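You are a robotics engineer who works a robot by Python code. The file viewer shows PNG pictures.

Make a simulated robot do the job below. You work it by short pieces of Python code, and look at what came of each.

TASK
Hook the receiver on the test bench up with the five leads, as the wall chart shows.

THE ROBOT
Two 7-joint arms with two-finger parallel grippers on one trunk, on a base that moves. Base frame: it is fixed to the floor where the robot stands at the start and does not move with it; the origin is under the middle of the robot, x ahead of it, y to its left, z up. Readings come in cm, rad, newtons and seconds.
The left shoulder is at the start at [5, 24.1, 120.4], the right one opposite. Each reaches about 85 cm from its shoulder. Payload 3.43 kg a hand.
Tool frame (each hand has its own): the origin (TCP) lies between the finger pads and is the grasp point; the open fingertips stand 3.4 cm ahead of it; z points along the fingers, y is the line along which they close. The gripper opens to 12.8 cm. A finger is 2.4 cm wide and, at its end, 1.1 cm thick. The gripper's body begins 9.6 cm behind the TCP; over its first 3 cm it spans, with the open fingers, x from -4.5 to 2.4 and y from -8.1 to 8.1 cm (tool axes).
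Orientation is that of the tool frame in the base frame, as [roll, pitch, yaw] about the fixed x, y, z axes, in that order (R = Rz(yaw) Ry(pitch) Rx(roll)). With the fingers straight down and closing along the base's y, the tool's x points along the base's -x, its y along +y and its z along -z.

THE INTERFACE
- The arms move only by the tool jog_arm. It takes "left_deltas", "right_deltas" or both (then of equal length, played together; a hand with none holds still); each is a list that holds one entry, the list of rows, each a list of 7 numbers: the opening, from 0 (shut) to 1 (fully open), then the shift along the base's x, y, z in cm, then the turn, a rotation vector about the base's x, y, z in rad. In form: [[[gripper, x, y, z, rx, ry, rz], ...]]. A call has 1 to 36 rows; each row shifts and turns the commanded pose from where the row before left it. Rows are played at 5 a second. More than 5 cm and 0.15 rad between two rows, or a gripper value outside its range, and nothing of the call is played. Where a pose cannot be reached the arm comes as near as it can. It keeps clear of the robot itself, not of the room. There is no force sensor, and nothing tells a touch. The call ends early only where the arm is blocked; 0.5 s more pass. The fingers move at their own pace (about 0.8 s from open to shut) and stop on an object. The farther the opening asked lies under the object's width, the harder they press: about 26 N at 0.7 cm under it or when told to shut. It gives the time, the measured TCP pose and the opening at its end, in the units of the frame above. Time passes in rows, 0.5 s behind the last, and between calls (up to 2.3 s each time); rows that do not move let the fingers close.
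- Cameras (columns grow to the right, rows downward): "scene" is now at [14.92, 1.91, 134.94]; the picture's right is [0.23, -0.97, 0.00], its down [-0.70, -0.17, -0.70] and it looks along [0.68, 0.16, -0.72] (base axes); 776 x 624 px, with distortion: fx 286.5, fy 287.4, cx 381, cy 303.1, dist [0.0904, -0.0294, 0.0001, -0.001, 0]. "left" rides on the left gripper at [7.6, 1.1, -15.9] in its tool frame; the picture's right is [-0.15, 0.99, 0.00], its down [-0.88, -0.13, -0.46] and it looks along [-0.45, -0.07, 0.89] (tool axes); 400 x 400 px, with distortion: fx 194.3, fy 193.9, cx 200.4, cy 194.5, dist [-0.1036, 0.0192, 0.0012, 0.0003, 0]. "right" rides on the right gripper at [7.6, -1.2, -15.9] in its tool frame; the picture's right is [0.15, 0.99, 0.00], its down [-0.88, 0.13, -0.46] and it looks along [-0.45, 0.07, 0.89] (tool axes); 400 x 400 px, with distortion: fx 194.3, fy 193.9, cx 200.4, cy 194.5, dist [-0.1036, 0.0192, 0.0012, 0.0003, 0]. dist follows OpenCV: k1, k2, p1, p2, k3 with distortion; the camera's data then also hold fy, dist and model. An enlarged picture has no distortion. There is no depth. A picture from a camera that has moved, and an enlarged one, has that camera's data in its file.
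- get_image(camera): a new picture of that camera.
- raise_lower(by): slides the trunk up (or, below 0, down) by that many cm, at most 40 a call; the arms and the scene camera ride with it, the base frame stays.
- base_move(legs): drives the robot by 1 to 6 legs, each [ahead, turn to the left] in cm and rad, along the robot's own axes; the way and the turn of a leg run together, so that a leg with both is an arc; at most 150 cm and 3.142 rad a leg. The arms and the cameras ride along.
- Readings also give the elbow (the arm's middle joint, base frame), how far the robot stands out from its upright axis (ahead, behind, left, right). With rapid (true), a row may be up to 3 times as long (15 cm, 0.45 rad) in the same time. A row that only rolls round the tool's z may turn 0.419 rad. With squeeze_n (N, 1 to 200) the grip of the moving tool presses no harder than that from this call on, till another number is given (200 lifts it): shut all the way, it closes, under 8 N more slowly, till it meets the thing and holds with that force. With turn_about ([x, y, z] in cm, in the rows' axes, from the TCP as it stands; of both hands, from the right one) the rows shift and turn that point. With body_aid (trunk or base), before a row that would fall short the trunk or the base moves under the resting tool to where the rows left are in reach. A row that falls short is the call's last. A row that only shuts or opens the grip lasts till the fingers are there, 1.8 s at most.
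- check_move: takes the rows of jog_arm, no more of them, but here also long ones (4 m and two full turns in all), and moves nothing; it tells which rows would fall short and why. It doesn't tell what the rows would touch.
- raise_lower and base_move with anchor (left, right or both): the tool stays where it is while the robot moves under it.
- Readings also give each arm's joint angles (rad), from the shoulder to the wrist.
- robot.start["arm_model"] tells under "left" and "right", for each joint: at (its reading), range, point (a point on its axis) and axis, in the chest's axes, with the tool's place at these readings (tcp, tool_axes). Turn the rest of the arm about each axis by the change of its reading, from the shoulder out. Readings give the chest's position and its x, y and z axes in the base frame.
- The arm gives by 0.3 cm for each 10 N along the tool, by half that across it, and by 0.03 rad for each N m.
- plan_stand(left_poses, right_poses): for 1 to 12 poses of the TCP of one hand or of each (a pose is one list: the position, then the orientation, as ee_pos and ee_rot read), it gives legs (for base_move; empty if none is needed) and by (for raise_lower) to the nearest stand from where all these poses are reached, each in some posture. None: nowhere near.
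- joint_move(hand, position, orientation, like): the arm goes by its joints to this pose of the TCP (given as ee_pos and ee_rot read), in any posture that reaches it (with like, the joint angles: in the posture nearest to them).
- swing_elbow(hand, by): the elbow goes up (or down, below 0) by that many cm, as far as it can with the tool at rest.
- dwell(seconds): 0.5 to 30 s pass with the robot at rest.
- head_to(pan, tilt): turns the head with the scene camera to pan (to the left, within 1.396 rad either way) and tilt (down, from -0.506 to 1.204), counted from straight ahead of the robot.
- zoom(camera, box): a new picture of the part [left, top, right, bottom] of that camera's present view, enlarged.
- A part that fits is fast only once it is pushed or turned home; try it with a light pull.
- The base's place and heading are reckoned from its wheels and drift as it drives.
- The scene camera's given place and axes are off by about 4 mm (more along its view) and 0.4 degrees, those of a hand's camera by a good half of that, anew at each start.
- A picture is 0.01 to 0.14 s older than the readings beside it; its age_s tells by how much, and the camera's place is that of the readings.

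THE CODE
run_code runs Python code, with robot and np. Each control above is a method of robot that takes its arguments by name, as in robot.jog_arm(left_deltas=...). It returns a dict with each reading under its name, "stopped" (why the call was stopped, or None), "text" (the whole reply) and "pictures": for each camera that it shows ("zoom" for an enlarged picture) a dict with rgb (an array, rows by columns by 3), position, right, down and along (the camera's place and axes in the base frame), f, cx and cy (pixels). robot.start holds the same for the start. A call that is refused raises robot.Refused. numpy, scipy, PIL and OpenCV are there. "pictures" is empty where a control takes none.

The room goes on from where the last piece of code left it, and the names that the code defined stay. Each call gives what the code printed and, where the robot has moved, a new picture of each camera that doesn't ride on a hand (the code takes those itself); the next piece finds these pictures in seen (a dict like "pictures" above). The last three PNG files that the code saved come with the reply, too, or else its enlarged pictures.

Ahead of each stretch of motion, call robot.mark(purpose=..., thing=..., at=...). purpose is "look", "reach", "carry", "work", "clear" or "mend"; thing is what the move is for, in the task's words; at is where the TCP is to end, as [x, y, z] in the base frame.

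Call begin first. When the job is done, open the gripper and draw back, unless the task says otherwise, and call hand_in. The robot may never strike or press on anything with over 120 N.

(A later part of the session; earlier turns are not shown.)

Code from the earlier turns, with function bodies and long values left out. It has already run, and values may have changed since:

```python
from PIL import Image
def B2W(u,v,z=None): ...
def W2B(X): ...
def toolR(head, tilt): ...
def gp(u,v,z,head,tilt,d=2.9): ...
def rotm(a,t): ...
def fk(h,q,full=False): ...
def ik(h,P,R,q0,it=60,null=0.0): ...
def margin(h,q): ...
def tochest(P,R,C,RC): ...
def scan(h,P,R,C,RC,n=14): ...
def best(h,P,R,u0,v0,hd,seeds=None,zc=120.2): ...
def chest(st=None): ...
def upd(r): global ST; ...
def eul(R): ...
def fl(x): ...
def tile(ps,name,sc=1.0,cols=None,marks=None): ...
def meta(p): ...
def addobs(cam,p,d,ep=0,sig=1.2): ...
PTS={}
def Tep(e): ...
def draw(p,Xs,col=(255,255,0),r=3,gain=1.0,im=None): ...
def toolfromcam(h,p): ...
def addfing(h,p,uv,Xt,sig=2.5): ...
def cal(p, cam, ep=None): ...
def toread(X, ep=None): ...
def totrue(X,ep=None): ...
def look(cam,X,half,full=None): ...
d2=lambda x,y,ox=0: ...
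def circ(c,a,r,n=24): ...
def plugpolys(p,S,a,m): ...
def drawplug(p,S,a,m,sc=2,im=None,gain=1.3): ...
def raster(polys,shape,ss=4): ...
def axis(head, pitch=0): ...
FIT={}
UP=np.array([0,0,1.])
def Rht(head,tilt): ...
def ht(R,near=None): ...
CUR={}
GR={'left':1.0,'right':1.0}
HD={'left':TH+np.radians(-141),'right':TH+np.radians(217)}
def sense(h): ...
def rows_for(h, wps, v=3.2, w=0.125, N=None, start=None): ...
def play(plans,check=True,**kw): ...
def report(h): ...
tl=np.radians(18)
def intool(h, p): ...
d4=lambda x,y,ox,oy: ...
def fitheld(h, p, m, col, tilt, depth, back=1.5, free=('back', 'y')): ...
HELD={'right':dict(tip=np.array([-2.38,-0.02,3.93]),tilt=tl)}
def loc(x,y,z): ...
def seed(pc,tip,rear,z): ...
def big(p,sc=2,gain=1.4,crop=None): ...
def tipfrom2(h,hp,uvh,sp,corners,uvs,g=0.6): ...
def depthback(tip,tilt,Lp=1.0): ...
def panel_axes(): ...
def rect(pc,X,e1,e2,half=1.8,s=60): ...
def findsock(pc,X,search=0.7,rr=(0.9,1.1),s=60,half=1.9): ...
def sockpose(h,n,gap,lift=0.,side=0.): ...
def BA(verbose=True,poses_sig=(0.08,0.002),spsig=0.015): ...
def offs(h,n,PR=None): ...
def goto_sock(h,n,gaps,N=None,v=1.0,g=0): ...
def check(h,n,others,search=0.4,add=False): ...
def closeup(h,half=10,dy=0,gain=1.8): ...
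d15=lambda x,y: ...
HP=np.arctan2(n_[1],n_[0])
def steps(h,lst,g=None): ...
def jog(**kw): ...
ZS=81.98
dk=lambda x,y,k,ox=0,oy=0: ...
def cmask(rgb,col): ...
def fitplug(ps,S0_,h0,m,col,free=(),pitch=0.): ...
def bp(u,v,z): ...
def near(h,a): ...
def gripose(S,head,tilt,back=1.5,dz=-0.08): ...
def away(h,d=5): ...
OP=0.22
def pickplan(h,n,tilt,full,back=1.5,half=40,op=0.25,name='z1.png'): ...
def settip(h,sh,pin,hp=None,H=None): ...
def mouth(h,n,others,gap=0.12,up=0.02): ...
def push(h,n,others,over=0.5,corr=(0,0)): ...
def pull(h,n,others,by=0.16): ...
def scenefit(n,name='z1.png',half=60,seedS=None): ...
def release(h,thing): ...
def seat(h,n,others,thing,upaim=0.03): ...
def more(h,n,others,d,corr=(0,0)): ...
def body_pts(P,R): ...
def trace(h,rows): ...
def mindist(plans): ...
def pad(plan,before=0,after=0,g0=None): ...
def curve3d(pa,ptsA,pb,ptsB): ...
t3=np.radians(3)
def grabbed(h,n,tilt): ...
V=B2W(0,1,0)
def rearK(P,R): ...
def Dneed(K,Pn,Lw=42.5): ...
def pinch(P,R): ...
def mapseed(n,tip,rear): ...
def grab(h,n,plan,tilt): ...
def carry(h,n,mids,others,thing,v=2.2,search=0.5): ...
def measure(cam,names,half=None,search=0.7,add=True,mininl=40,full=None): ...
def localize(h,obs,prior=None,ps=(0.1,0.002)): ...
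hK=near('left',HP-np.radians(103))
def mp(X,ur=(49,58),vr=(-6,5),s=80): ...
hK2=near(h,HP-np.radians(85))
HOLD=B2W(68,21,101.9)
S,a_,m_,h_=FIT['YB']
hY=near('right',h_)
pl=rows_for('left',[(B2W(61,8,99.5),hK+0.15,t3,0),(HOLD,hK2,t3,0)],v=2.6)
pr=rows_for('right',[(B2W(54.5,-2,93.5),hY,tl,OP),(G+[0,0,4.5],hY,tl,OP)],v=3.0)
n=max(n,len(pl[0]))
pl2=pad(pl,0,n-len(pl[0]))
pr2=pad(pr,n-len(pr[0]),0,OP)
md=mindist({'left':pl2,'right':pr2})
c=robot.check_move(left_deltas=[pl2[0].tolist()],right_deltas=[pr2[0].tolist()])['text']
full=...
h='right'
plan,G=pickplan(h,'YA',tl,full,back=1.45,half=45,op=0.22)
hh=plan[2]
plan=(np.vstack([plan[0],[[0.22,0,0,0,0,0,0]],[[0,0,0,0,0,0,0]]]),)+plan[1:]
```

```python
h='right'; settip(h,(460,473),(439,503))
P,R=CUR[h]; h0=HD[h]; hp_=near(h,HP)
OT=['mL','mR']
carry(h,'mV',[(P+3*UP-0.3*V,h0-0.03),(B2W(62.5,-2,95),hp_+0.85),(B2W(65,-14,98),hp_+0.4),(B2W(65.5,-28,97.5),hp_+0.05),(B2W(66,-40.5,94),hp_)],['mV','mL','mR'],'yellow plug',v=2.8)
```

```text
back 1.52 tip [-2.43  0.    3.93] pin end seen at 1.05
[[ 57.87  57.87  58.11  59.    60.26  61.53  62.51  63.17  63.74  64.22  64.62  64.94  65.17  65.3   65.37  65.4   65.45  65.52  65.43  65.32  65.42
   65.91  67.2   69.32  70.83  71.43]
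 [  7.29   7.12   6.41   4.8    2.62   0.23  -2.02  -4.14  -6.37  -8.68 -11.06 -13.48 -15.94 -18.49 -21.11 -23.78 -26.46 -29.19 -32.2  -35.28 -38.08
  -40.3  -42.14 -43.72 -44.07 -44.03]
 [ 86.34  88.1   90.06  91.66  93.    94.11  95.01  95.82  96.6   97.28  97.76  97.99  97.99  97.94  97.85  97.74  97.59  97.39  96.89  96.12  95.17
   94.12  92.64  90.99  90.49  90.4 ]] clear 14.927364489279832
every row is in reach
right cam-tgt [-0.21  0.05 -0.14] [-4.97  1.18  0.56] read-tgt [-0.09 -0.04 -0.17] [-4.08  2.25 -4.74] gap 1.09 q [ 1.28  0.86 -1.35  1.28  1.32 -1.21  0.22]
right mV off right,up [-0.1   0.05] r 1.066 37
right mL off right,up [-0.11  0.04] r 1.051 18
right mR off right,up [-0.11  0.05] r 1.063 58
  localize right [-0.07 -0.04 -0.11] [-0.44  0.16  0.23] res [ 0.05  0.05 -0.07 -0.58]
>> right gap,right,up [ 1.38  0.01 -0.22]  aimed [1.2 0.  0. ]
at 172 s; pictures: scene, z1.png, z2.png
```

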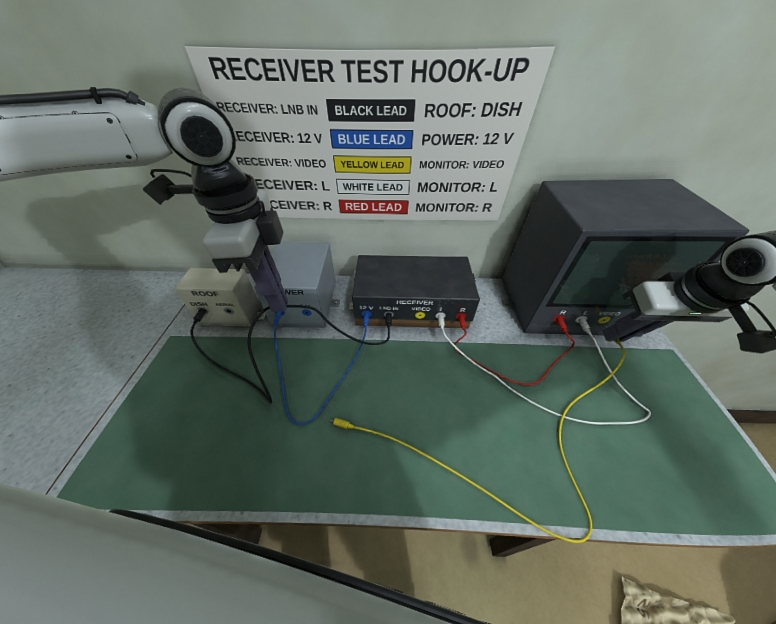

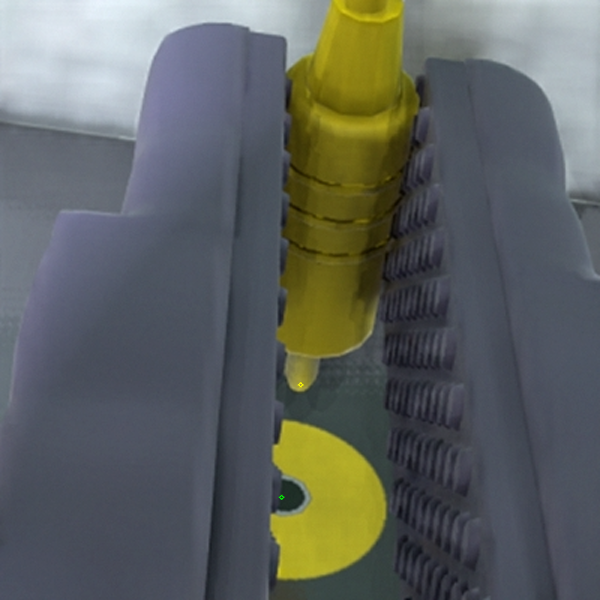

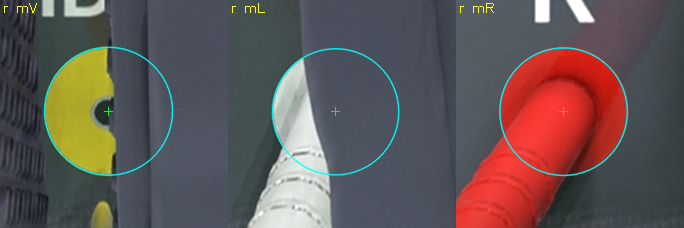

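```python
h='right'; OT=['mR']
robot.mark(purpose='work',thing='push the yellow plug into monitor VIDEO',at=fl(sockpose(h,'mV',-0.95)))
T=mouth(h,'mV',['mV','mR'],gap=0.2,up=0.0)
```

```text
right cam-tgt [0.05 0.02 0.15] [2.89 1.52 7.1 ] read-tgt [ 0.07 -0.01  0.14] [2.54 3.9  6.47] gap 1.09 q [ 1.29  0.82 -1.34  1.21  1.33 -1.22  0.18]
right mV off right,up [-0.07  0.14] r 0.947 18
right mR off right,up [-0.05  0.01] r 1.063 58
  localize right [0.02 0.   0.02] [ 0.07 -0.04 -0.08] res [-0.03  0.12]
>> right gap,right,up [ 0.14 -0.01  0.11]  aimed [ 0.2 -0.   0. ]
at 173 s; pictures: scene, z1.png
```

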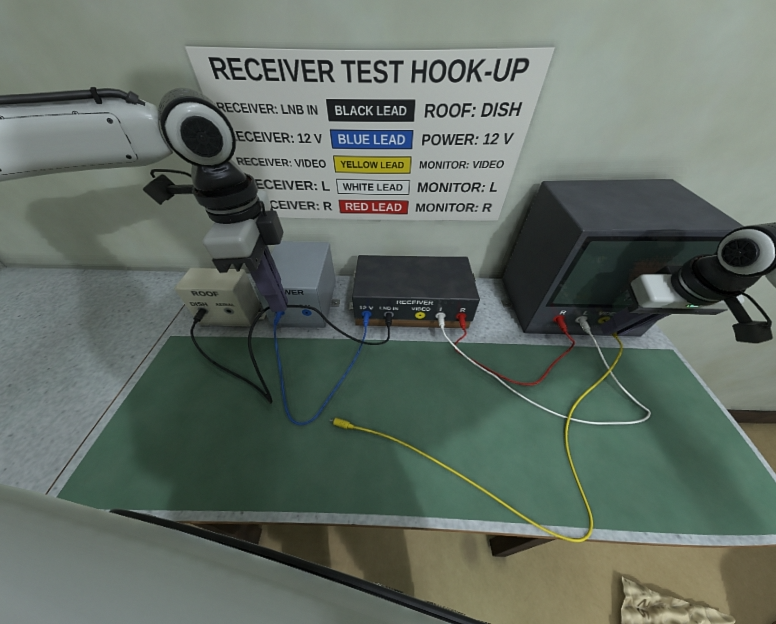

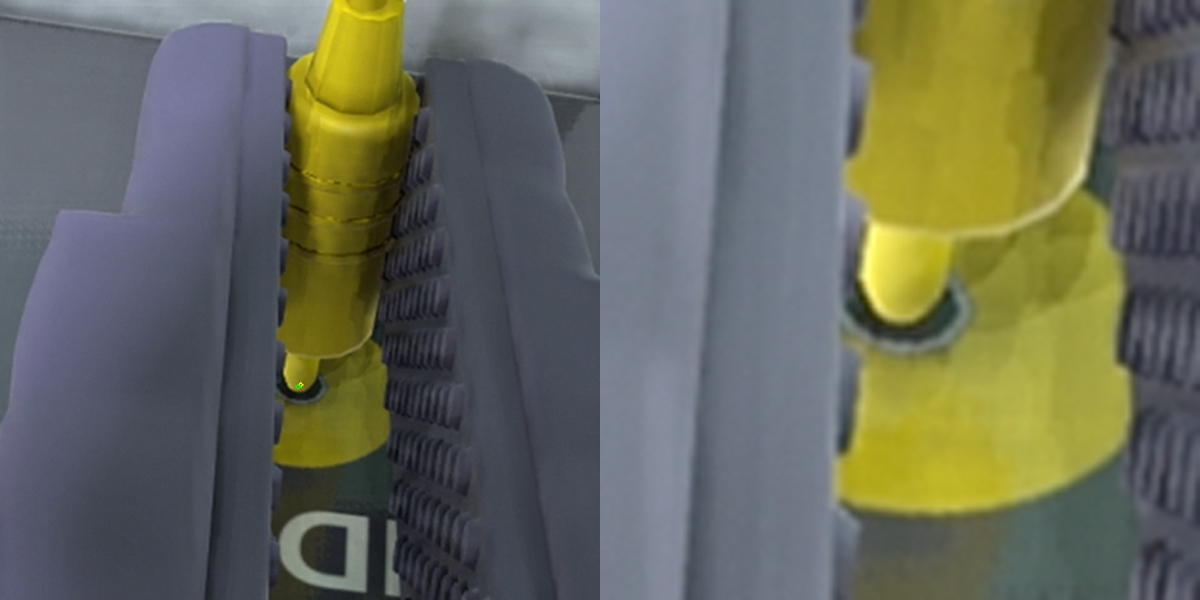

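```python
seat('right','mV',['mR'],'yellow plug',upaim=0.03)
```

```text
right cam-tgt [-0.29 -0.02  0.18] [ 0.59  4.49 -0.71] read-tgt [-0.2  -0.08  0.16] [-1.    4.8  -1.28] gap 1.09 q [ 1.29  0.8  -1.34  1.18  1.34 -1.22  0.17]
right mR off right,up [-0.06  0.06] r 1.061 58
  localize right [-0.06  0.01 -0.04] [-0.13  0.08  0.21] res [ 0.12 -0.26]
>> right gap,right,up [-0.22 -0.03  0.09]  aimed [-0.45  0.    0.03]
right cam-tgt [-0.62 -0.22  0.19] [-3.05 14.8   0.6 ] read-tgt [-0.51 -0.13  0.15] [-2.76 15.7  -1.98] gap 1.09 q [ 1.3   0.77 -1.34  1.12  1.34 -1.23  0.14]
right mR off right,up [ 0.   -0.04] r 1.070 58
  localize right [-0.13  0.04 -0.06] [-0.16  0.15  0.44] res [ 0.34 -0.44]
>> right gap,right,up [-0.9  -0.05  0.04]  aimed [-1.45 -0.    0.03]
right cam-tgt [0.07 0.1  0.04] [-0.87  0.21  0.92] read-tgt [0.13 0.03 0.11] [ 0.47 -1.01 -1.28] gap 1.09 q [ 1.29  0.79 -1.33  1.16  1.33 -1.22  0.16]
right mR off right,up [-0.07 -0.06] r 1.062 58
  localize right [0.02 0.   0.02] [ 0.06 -0.02 -0.06] res [-0.01  0.1 ]
>> right gap,right,up [-0.84 -0.03  0.1 ]  aimed [-0.74 -0.    0.03]
PULL moved 0.06386810316352609
at 176 s; pictures: scene, z1.png, z2.png
```

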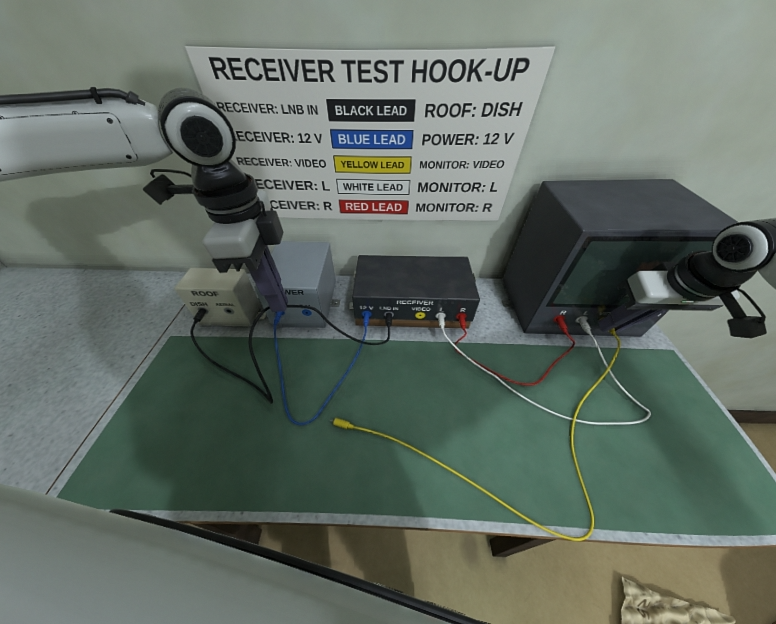

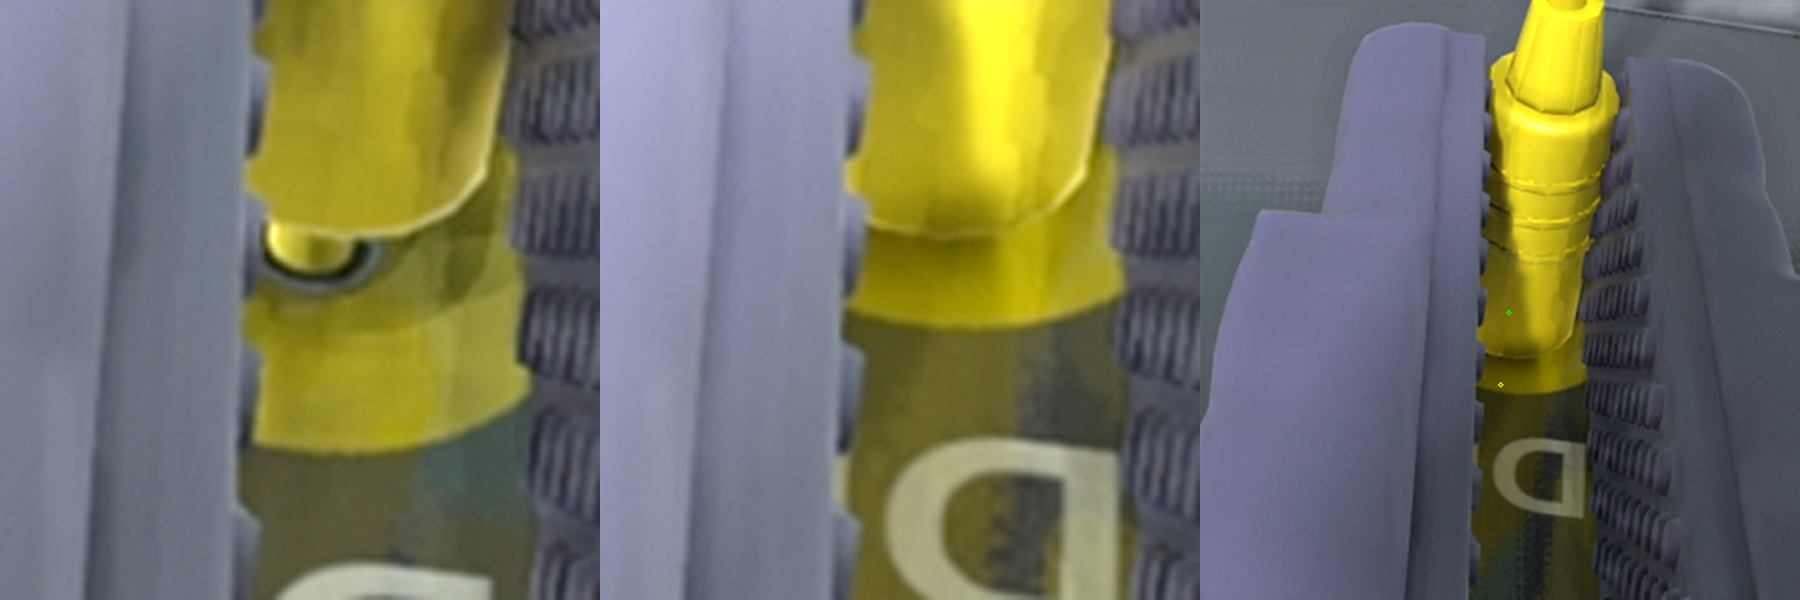

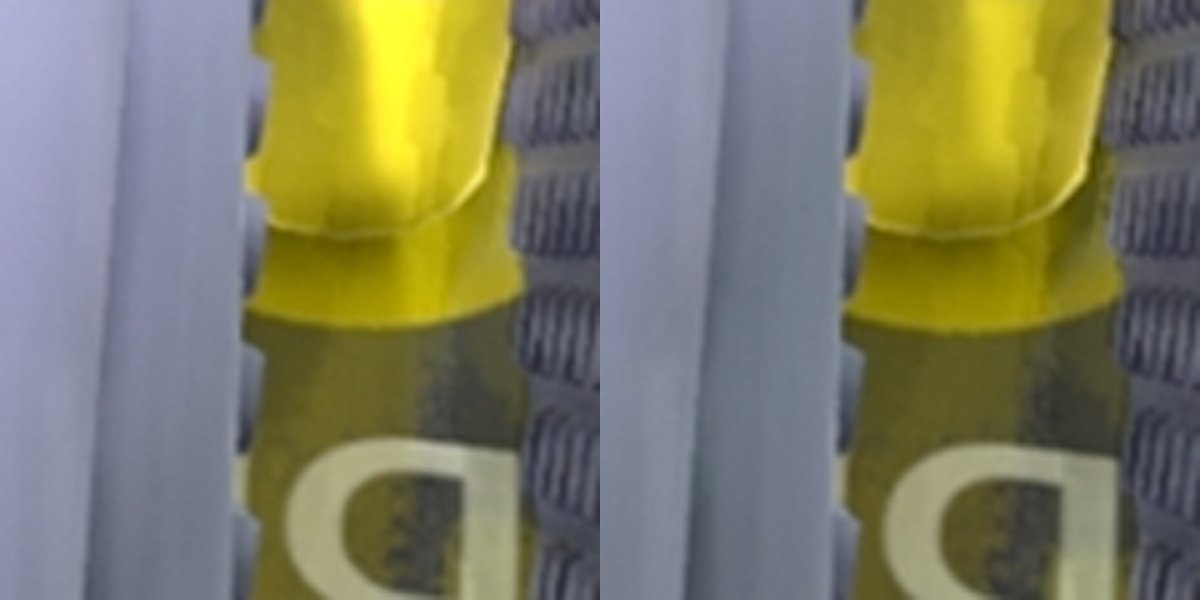

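```python
h='right'; scenefit('YB','z2.png')
S,a_,m_,h_=FIT['YB']; hh=near(h,h_); hp_=near(h,HP); G=gripose(S,hh,tl,1.45)
g0=GR[h]; GR[h]=OP
plan=rows_for(h,[(away(h,4),hp_,tl,OP),(B2W(66,-37,97),hp_+0.15,tl,OP),(B2W(55,-3,93.5),hh-0.15,tl,OP),(G+[0,0,4.5],hh,tl,OP)],v=3.6)
GR[h]=g0
md=mindist({h:plan}).min(); print(len(plan[0]),md); c=robot.check_move(right_deltas=[plan[0].tolist()])['text']; print(c)
if 'every row' in c and md>9:
    release(h,'yellow plug')
    robot.mark(purpose='reach',thing='other plug of the yellow lead',at=fl(G))
    play({h:plan},check=False); full=report(h)
    plan,G=pickplan(h,'YB',tl,full,back=1.45,half=45,op=0.22)
    z=look('scene',PTS['mL'],35); Image.fromarray(big(z,1,1.6)).save('z2.png')
```

```text
YB scene [54.84 10.9  82.57] moved [0.13 0.12 0.  ] head 74.40194803712967 -0.046947802807100904
21 14.752224833814754
every row is in reach
right cam-tgt [-0.04 -0.1  -0.18] [-2.3   0.3   0.69] read-tgt [-0.03  0.   -0.22] [-4.2  -1.4  -0.68] gap 2.76 q [ 1.28  0.07 -1.57  1.77  1.23 -1.31  0.2 ]
YB hand cam [54.76 10.89 82.57] moved [-0.07 -0.04  0.  ] head 74.46662457764302 0.06467654051336026
at 181 s; pictures: scene, z1.png, z2.png
```

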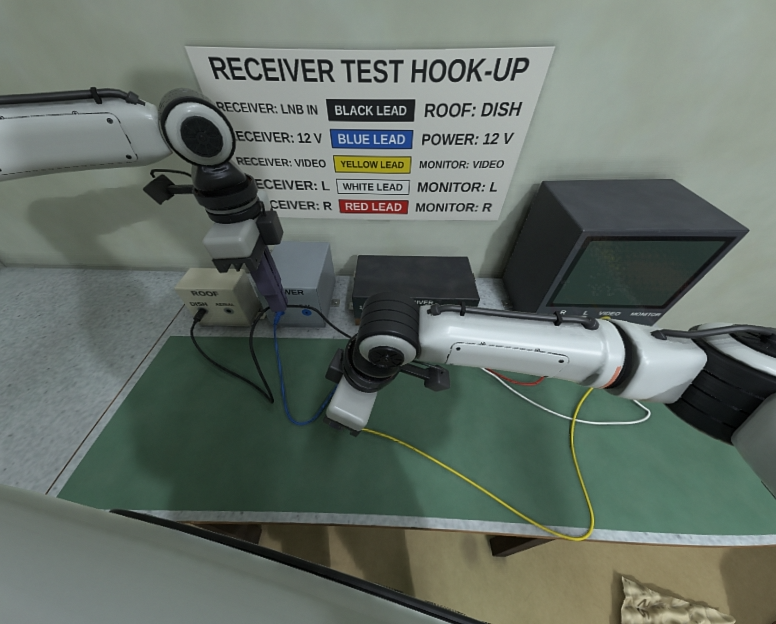

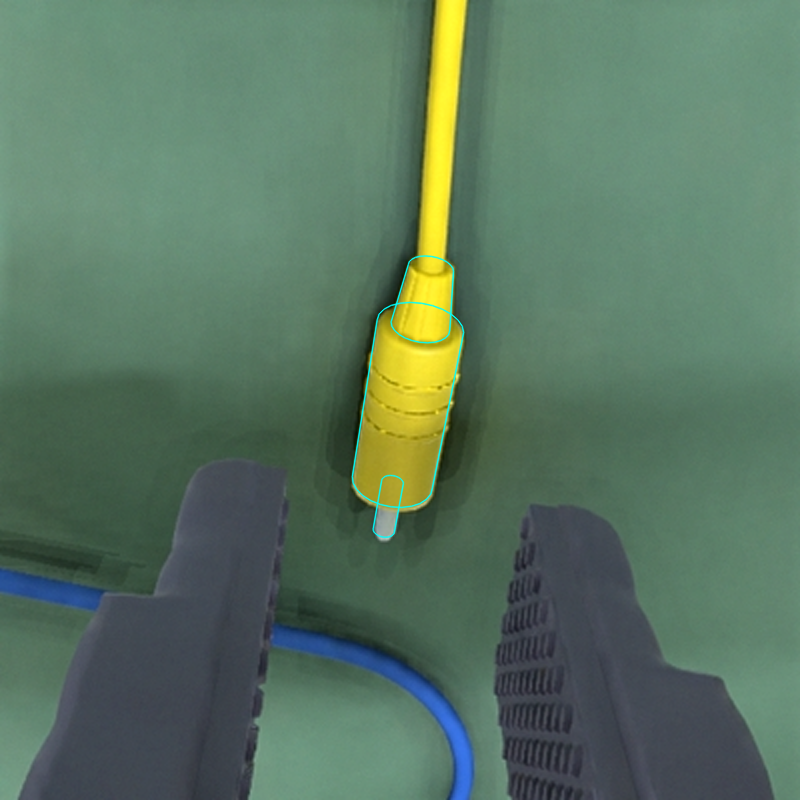

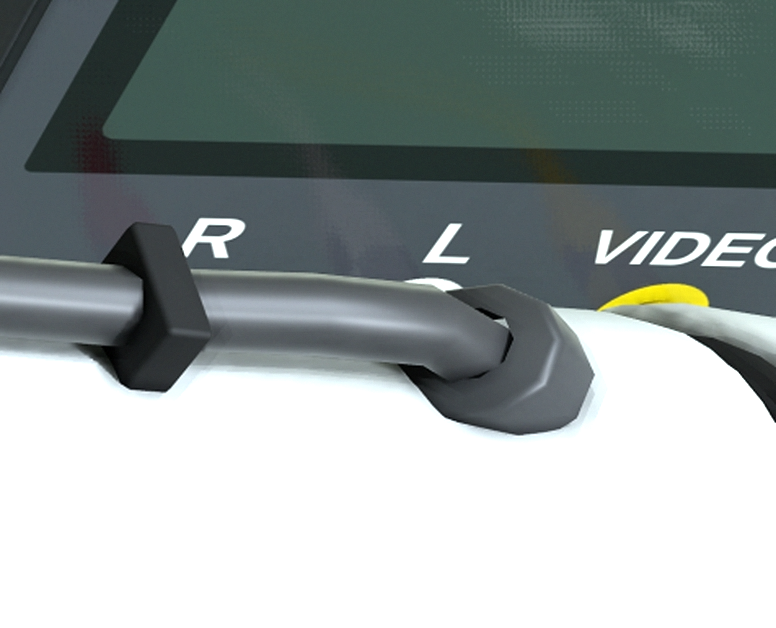

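```python
grab('right','YB',plan,tl); HELD['right']['dep']=0.245
```

```text
right cam-tgt [ 0.16 -0.03  0.09] [-3.06 -1.52  0.13] read-tgt [0.2  0.17 0.17] [-4.14  0.68 -2.14] gap 1.06 q [ 1.21  0.07 -1.62  1.72  1.15 -1.24  0.17]
at 183 s; pictures: scene, z1.png, z2.png
```

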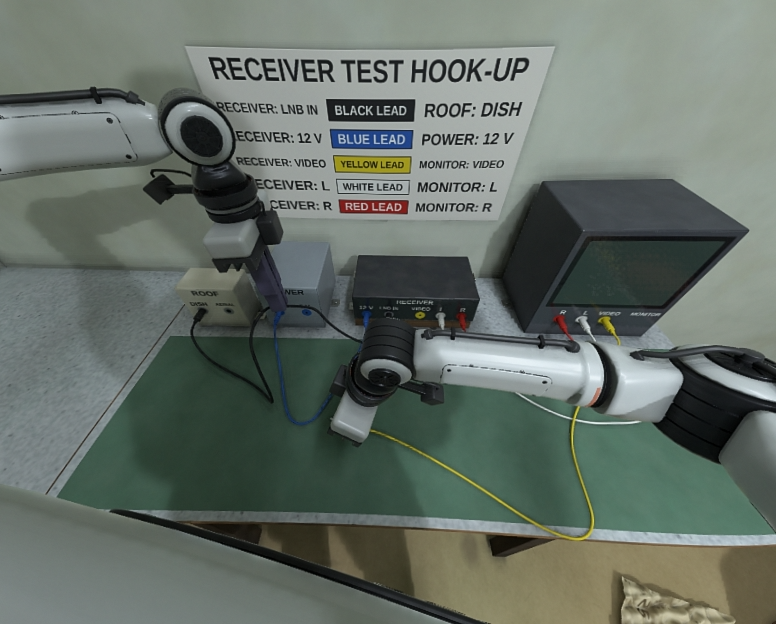

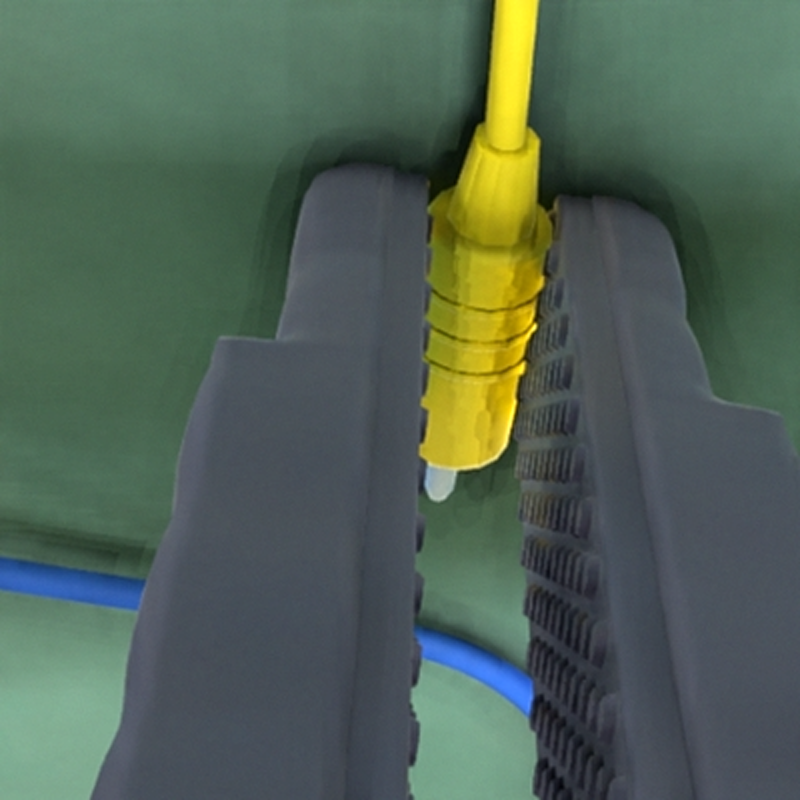

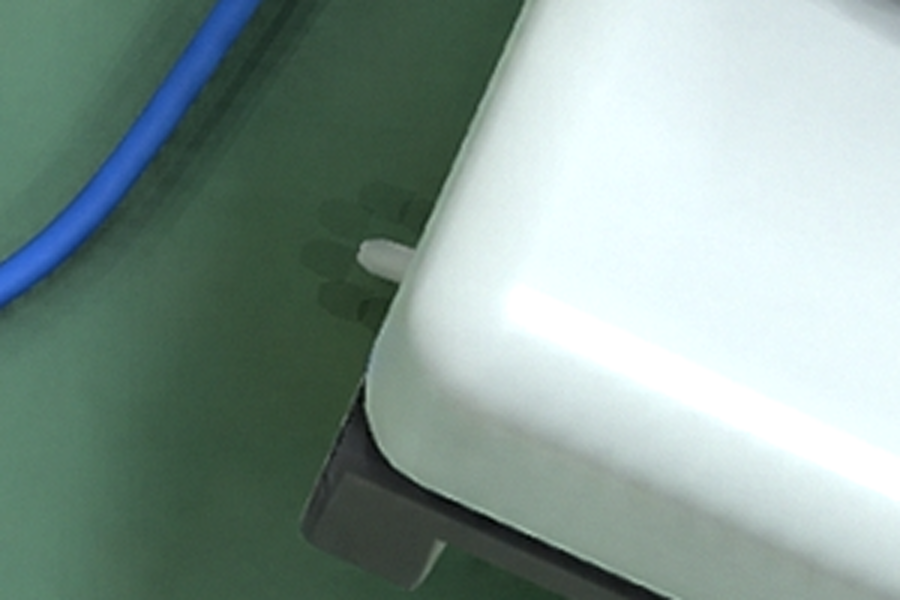

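```python
h='right'; settip(h,(460,470),(437,501))
P,R=CUR[h]; h0=HD[h]; hp_=near(h,HP)
carry(h,'vid',[(P+3*UP,h0-0.06),(B2W(59,2,92),hp_+0.8),(sockpose(h,'vid',7,1.2,-0.8),hp_+0.25)],['vid','L','R'],'yellow plug',v=2.4)
```

```text
back 1.48 tip [-2.39 -0.02  3.92] pin end seen at 1.06
[[54.21 54.21 54.35 55.17 56.47 57.93 59.26 60.49 61.77 63.13 64.61 66.28 68.05 69.99 71.35 71.87]
 [ 8.42  8.42  8.21  7.03  5.23  3.29  1.71  0.18 -1.42 -2.89 -4.06 -4.75 -5.14 -5.46 -5.57 -5.56]
 [86.13 87.74 89.28 90.42 91.3  91.85 92.   91.97 91.92 91.83 91.72 91.58 91.25 90.78 90.5  90.4 ]] clear 15.003940878367287
every row is in reach
right cam-tgt [0.01 0.23 0.09] [ 4.54 -7.11  2.3 ] read-tgt [0.08 0.24 0.08] [ 4.96 -5.81  0.49] gap 1.06 q [ 1.3   0.14 -1.45  1.4   1.02 -1.44  1.05]
right vid off right,up [-0.18  0.09] r 1.059 34
right L off right,up [-0.18  0.08] r 1.058 57
right R off right,up [-0.22  0.09] r 1.052 57
  localize right [-0.02 -0.1   0.01] [-0.27 -0.04 -0.2 ] res [-0.05 -0.26  0.26  0.17 -0.55 -0.04]
>> right gap,right,up [ 1.16 -0.06  0.08]  aimed [ 1.2 -0.   0. ]
at 186 s; pictures: scene, z1.png, z2.png
```

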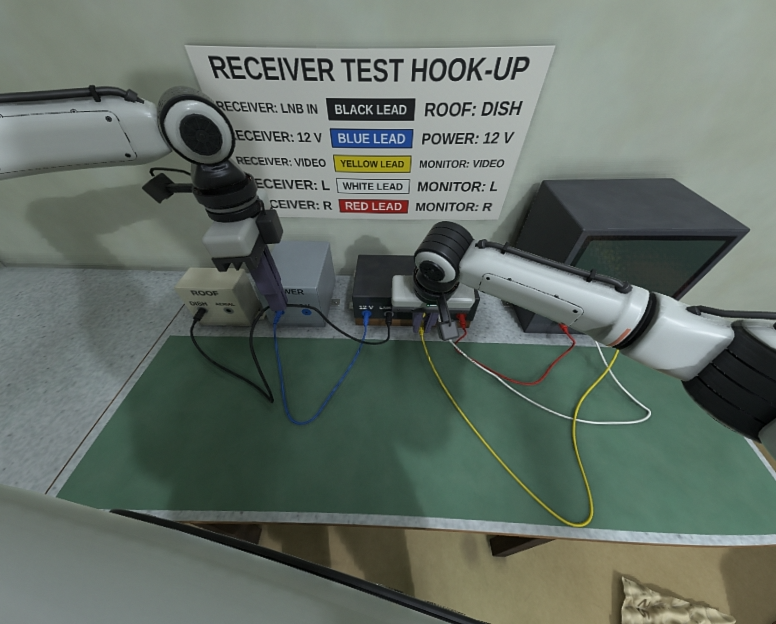

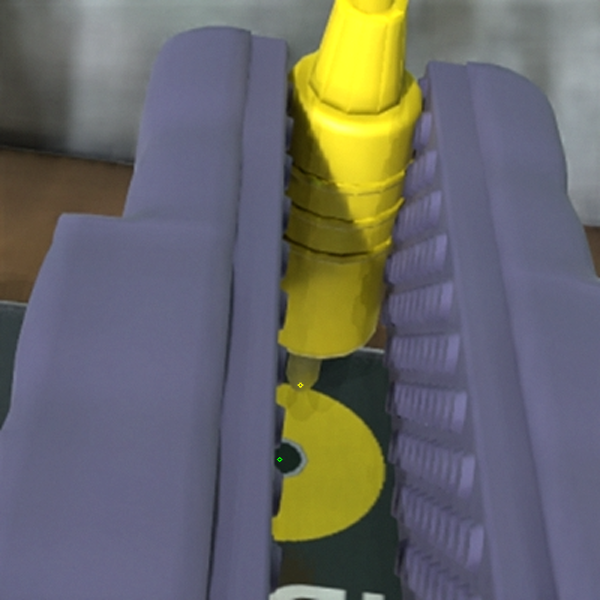

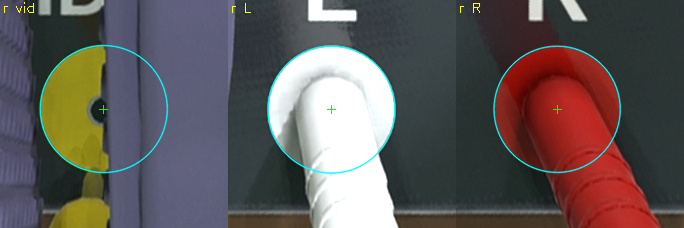

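```python
h='right'; OT=['L','R']
robot.mark(purpose='work',thing='push the yellow plug into receiver VIDEO',at=fl(sockpose(h,'vid',-0.95)))
T=mouth(h,'vid',OT,gap=0.2,up=0.0)
```

```text
right cam-tgt [-0.17  0.07  0.02] [0.12 1.56 0.04] read-tgt [-0.04  0.16 -0.03] [ 0.03  2.23 -0.45] gap 1.06 q [ 1.31  0.12 -1.44  1.33  1.03 -1.44  1.02]
right L off right,up [-0.02 -0.17] r 1.075 57
right R off right,up [ 0.02 -0.17] r 1.068 57
  localize right [ 0.04 -0.01  0.05] [-0.1  -0.14  0.03] res [-0.02  0.2  -0.1   0.01]
>> right gap,right,up [ 0.21 -0.07  0.04]  aimed [ 0.2 -0.   0. ]
at 187 s; pictures: scene, z1.png
```

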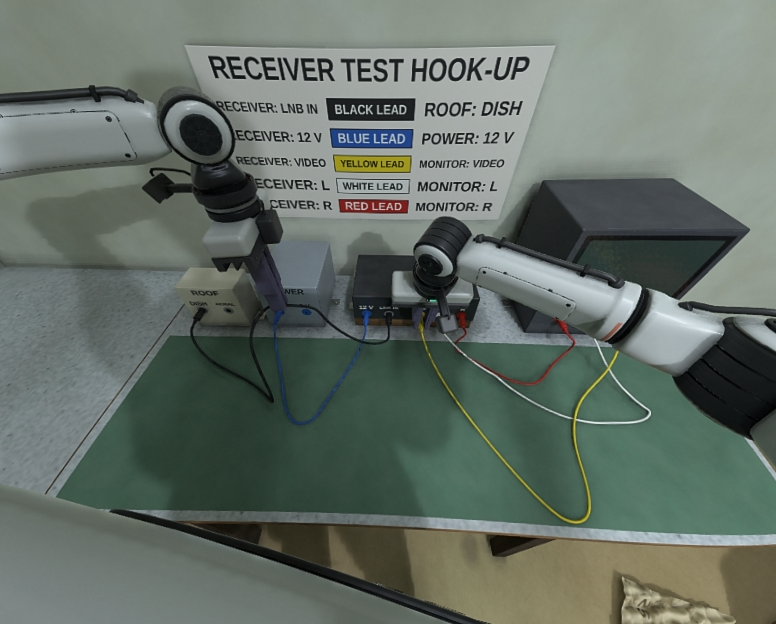

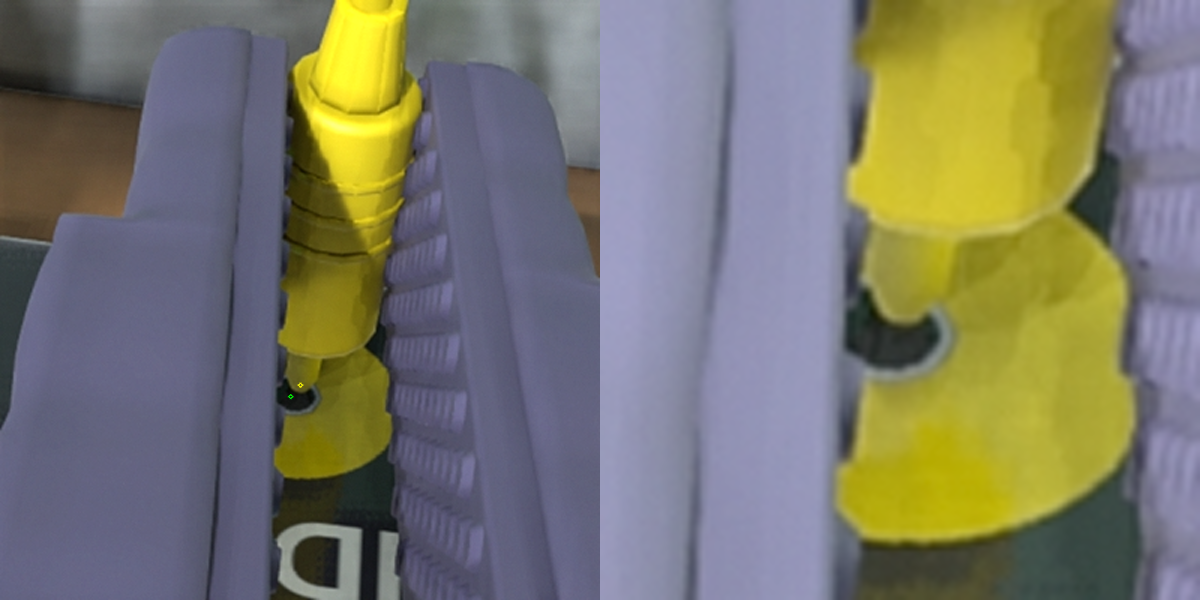

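```python
seat('right','vid',OT,'yellow plug',upaim=0.02)
```

```text
right cam-tgt [-0.29  0.    0.08] [-1.81  0.08  1.17] read-tgt [-0.23 -0.03  0.15] [-1.02  0.83  1.29] gap 1.06 q [ 1.31  0.1  -1.44  1.31  1.03 -1.43  1.  ]
right L off right,up [-0.05 -0.05] r 1.068 57
right R off right,up [-0.03 -0.05] r 1.062 57
  localize right [-0.02 -0.03 -0.02] [-0.03  0.05 -0.09] res [ 0.02 -0.13 -0.1  -0.01]
>> right gap,right,up [-0.25 -0.01  0.08]  aimed [-0.45 -0.    0.02]
right cam-tgt [-0.58 -0.08  0.11] [-3.99  8.43  1.06] read-tgt [-0.62 -0.07  0.06] [-1.17 10.07 -0.04] gap 1.06 q [ 1.31  0.09 -1.43  1.26  1.04 -1.43  0.96]
right L off right,up [-0.04 -0.01] r 1.064 57
right R off right,up [-0.06  0.01] r 1.059 57
  localize right [-0.09 -0.08 -0.02] [-0.08  0.12 -0.4 ] res [ 0.6   0.02 -0.78 -0.37]
>> right gap,right,up [-0.92  0.01  0.03]  aimed [-1.45 -0.    0.02]
right cam-tgt [-0.15 -0.05  0.14] [ 2.42 -5.45  0.7 ] read-tgt [-0.    0.07  0.01] [ 3.61 -5.23  0.28] gap 1.06 q [ 1.31  0.1  -1.43  1.29  1.02 -1.42  0.98]
right L off right,up [ 0.06 -0.15] r 1.079 57
right R off right,up [ 0.12 -0.14] r 1.073 57
  localize right [0.07 0.01 0.05] [-0.05 -0.14  0.15] res [-0.25  0.22  0.21  0.09]
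>> right gap,right,up [-0.8  -0.02  0.14]  aimed [-0.76 -0.    0.02]
PULL moved 0.12162418626855376
at 190 s; pictures: scene, z1.png, z2.png
```

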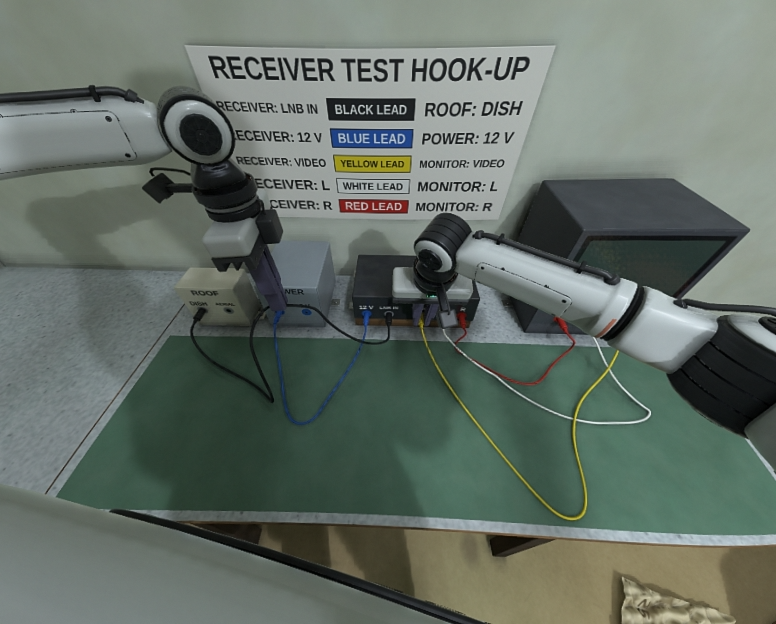

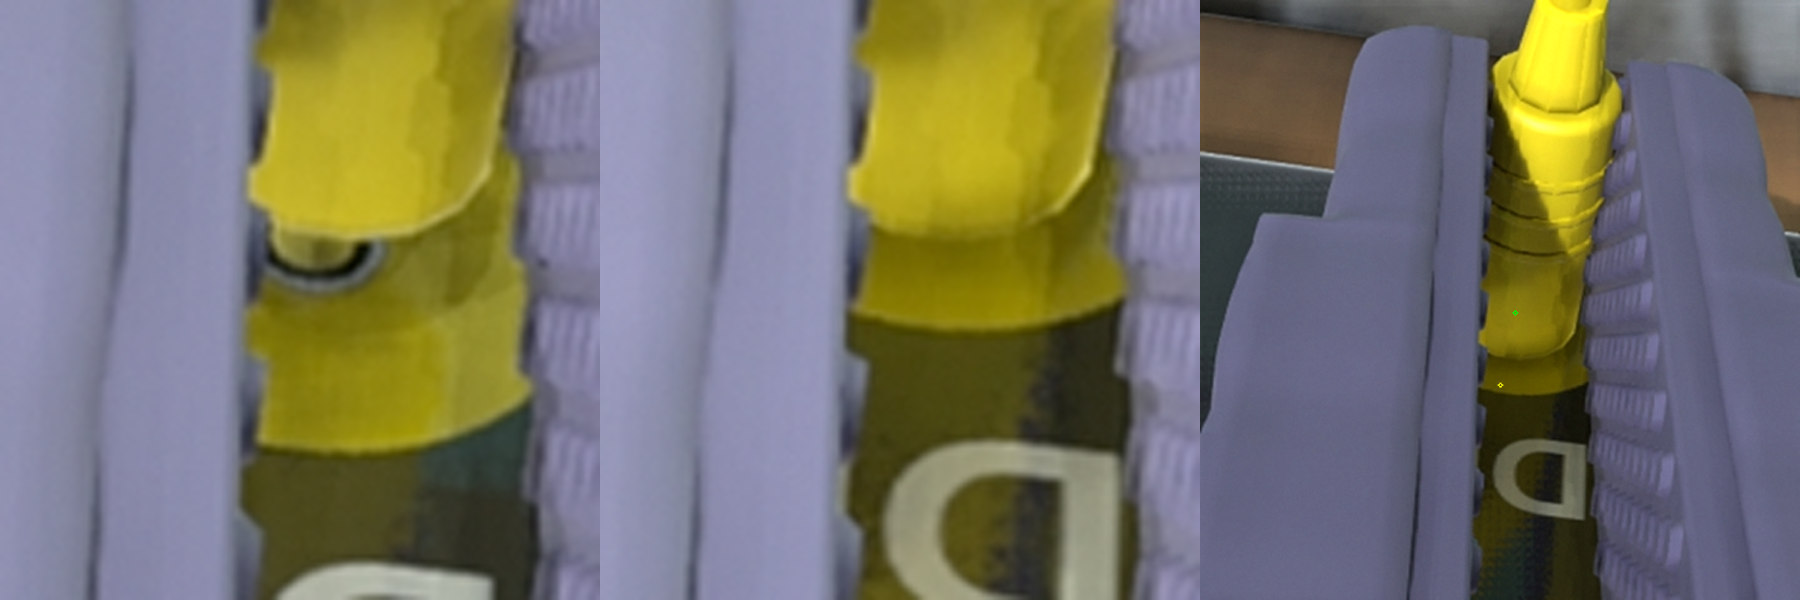

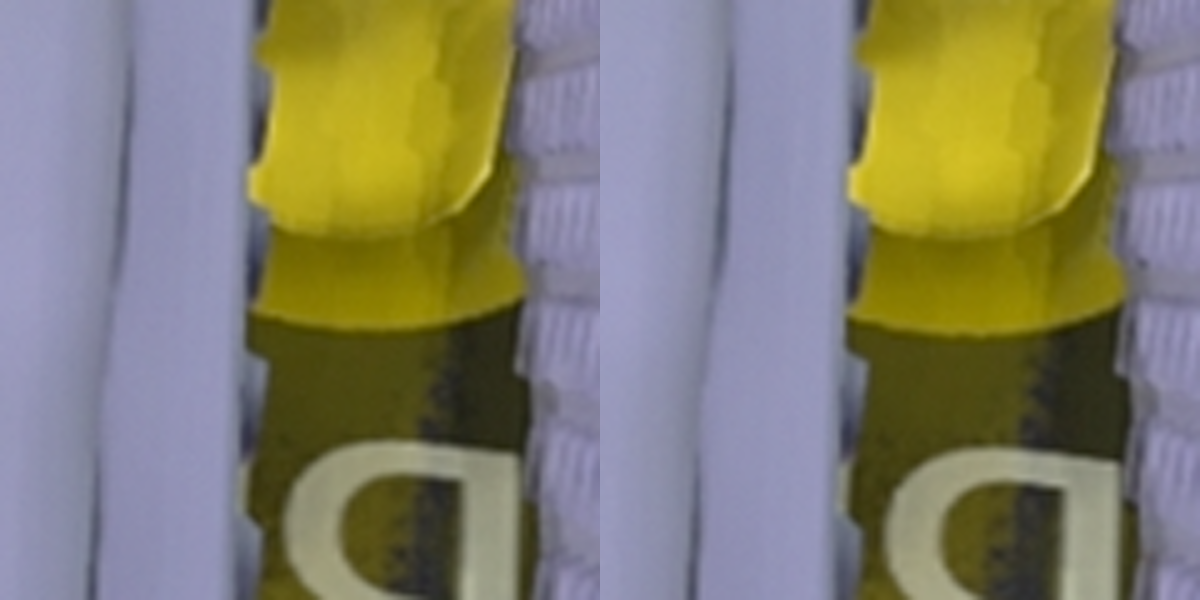

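```python
h='right'; hp_=near(h,HP)
g0=GR[h]; GR[h]=OP
RE=B2W(52,-30,101)
pr=rows_for(h,[(away(h,4.5),hp_,tl,OP),(B2W(66,-11,98.5),hp_,tl,0.4),(RE,hp_,tl*0.6,1.0)],v=3.2)
GR[h]=g0
hL=near('left',HP-np.radians(98)); LD=gripose(B2W(56.5,8.5,ZS),hL,t3,back=0,dz=0.3)
pl=rows_for('left',[(B2W(60.5,13,94),hL+0.08,t3,0),(LD+2*UP,hL,t3,0),(LD,hL,t3,0)],v=2.4)
n=max(len(pr[0]),len(pl[0])+3); pl2=pad(pl,n-len(pl[0]),0,0.0); pr2=pad(pr,0,n-len(pr[0]))
md=mindist({'left':pl2,'right':pr2}); print(len(pr[0]),len(pl[0]),md)
c=robot.check_move(left_deltas=[pl2[0].tolist()],right_deltas=[pr2[0].tolist()])['text']; print(c)
if 'every row' in c and md.min()>9:
    release('right','yellow plug')
    robot.mark(purpose='carry',thing='black lead, laid back on the mat',at=fl(LD))
    play({'left':pl2,'right':pr2},check=False); report('right'); full=report('left')
    Image.fromarray(big(full,2,1.5)).save('z1.png')
```

```text
14 12 [17.2  16.24 15.63 16.65 18.2  19.   19.74 20.83 22.24 23.88 25.47 26.97 28.03 28.68 28.7 ]
every row is in reach
right cam-tgt [-0.14 -0.05  0.05] [ 2.08 -3.53  3.27] read-tgt [-0.04  0.02 -0.01] [ 0.95 -5.44  2.29] gap 12.55 q [ 1.31  1.13 -1.15  2.24  1.45 -1.66  0.87]
left cam-tgt [-0.05  0.06 -0.06] [ 5.12 -3.3   0.23] read-tgt [-0.02  0.02  0.08] [ 5.7  -3.01 -1.22] gap 0.41 q [ 1.63  0.66 -2.04  2.09  1.38 -1.12 -0.05]
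at 195 s; pictures: scene, z1.png
```

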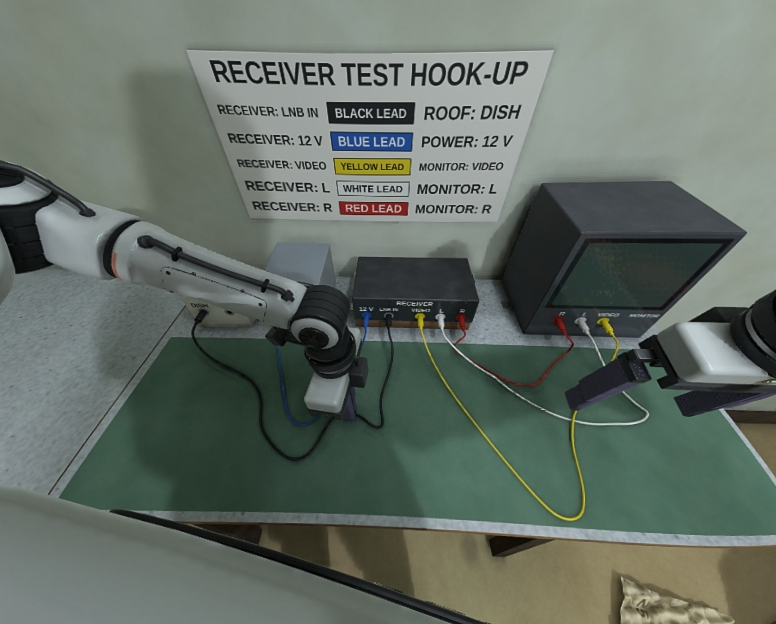

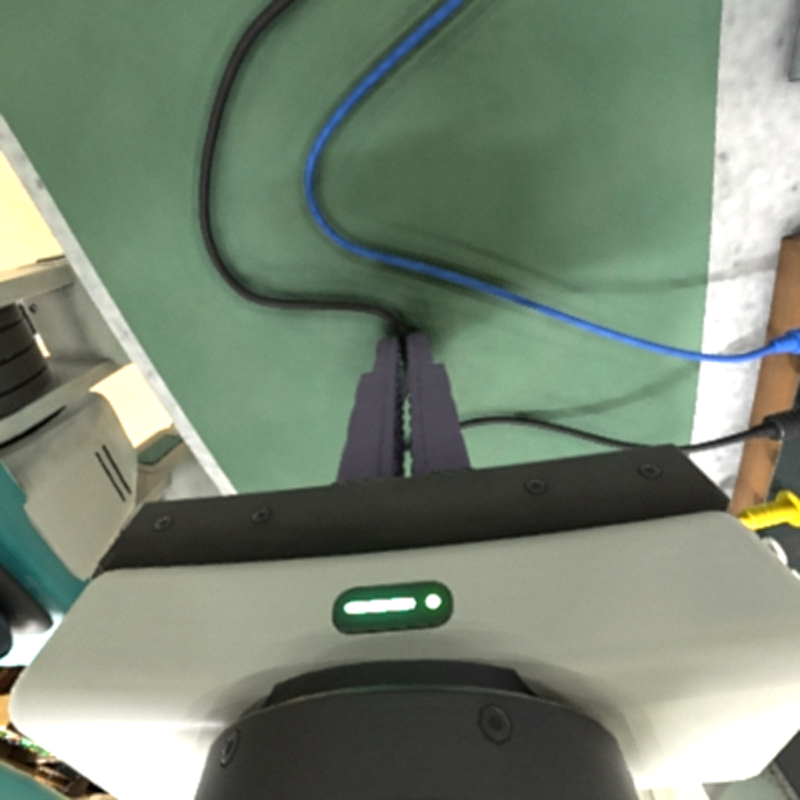

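```python
h='left'; P,R=CUR[h]; LE=B2W(50,34,102)
g0=GR[h]; GR[h]=0.2
pl=rows_for(h,[(P+4*UP,hL,t3,0.25),(B2W(54,16,97),hL,t3,0.7),(LE,hL+0.15,t3,1.0)],v=3.2)
GR[h]=g0
pl=(np.vstack([[[0.2,0,0,0,0,0,0]],pl[0]]),)+pl[1:]
c=robot.check_move(left_deltas=[pl[0].tolist()])['text']; print(c)
if 'every row' in c:
    robot.mark(purpose='clear',thing='black lead',at=fl(LE))
    jog(left=[[0.2,0,0,0,0,0,0]]); play({h:(pl[0][1:],)+pl[1:]},check=False); report(h)
    full=robot.get_image(camera='scene')['pictures']['scene']
    def shot(X,half):
        return big(look('scene',X,half,full),1,1.7)
    a=[shot(PTS['dish']*0.5+PTS['aer']*0.5,32),shot(PTS['p12']*0.5+PTS['p5']*0.5,32)]
    Image.fromarray(np.hstack([x[:620] for x in a])).save('z1.png')
    a=[shot(PTS['r12']*0.5+PTS['lnb']*0.5,30),shot(PTS['L'],36)]
    Image.fromarray(np.hstack([x[:620] for x in a])).save('z2.png')
    Image.fromarray(shot(PTS['mL'],40)).save('z3.png')
```

```text
every row is in reach
left cam-tgt [-0.12 -0.02 -0.02] [ 1.41 -2.8   3.37] read-tgt [-0.3   0.01  0.1 ] [ 0.79 -5.57  1.9 ] gap 12.68 q [ 2.1   1.83 -1.81  2.47  1.74 -1.8  -0.67]
at 198 s; pictures: scene, z1.png, z2.png, z3.png
```

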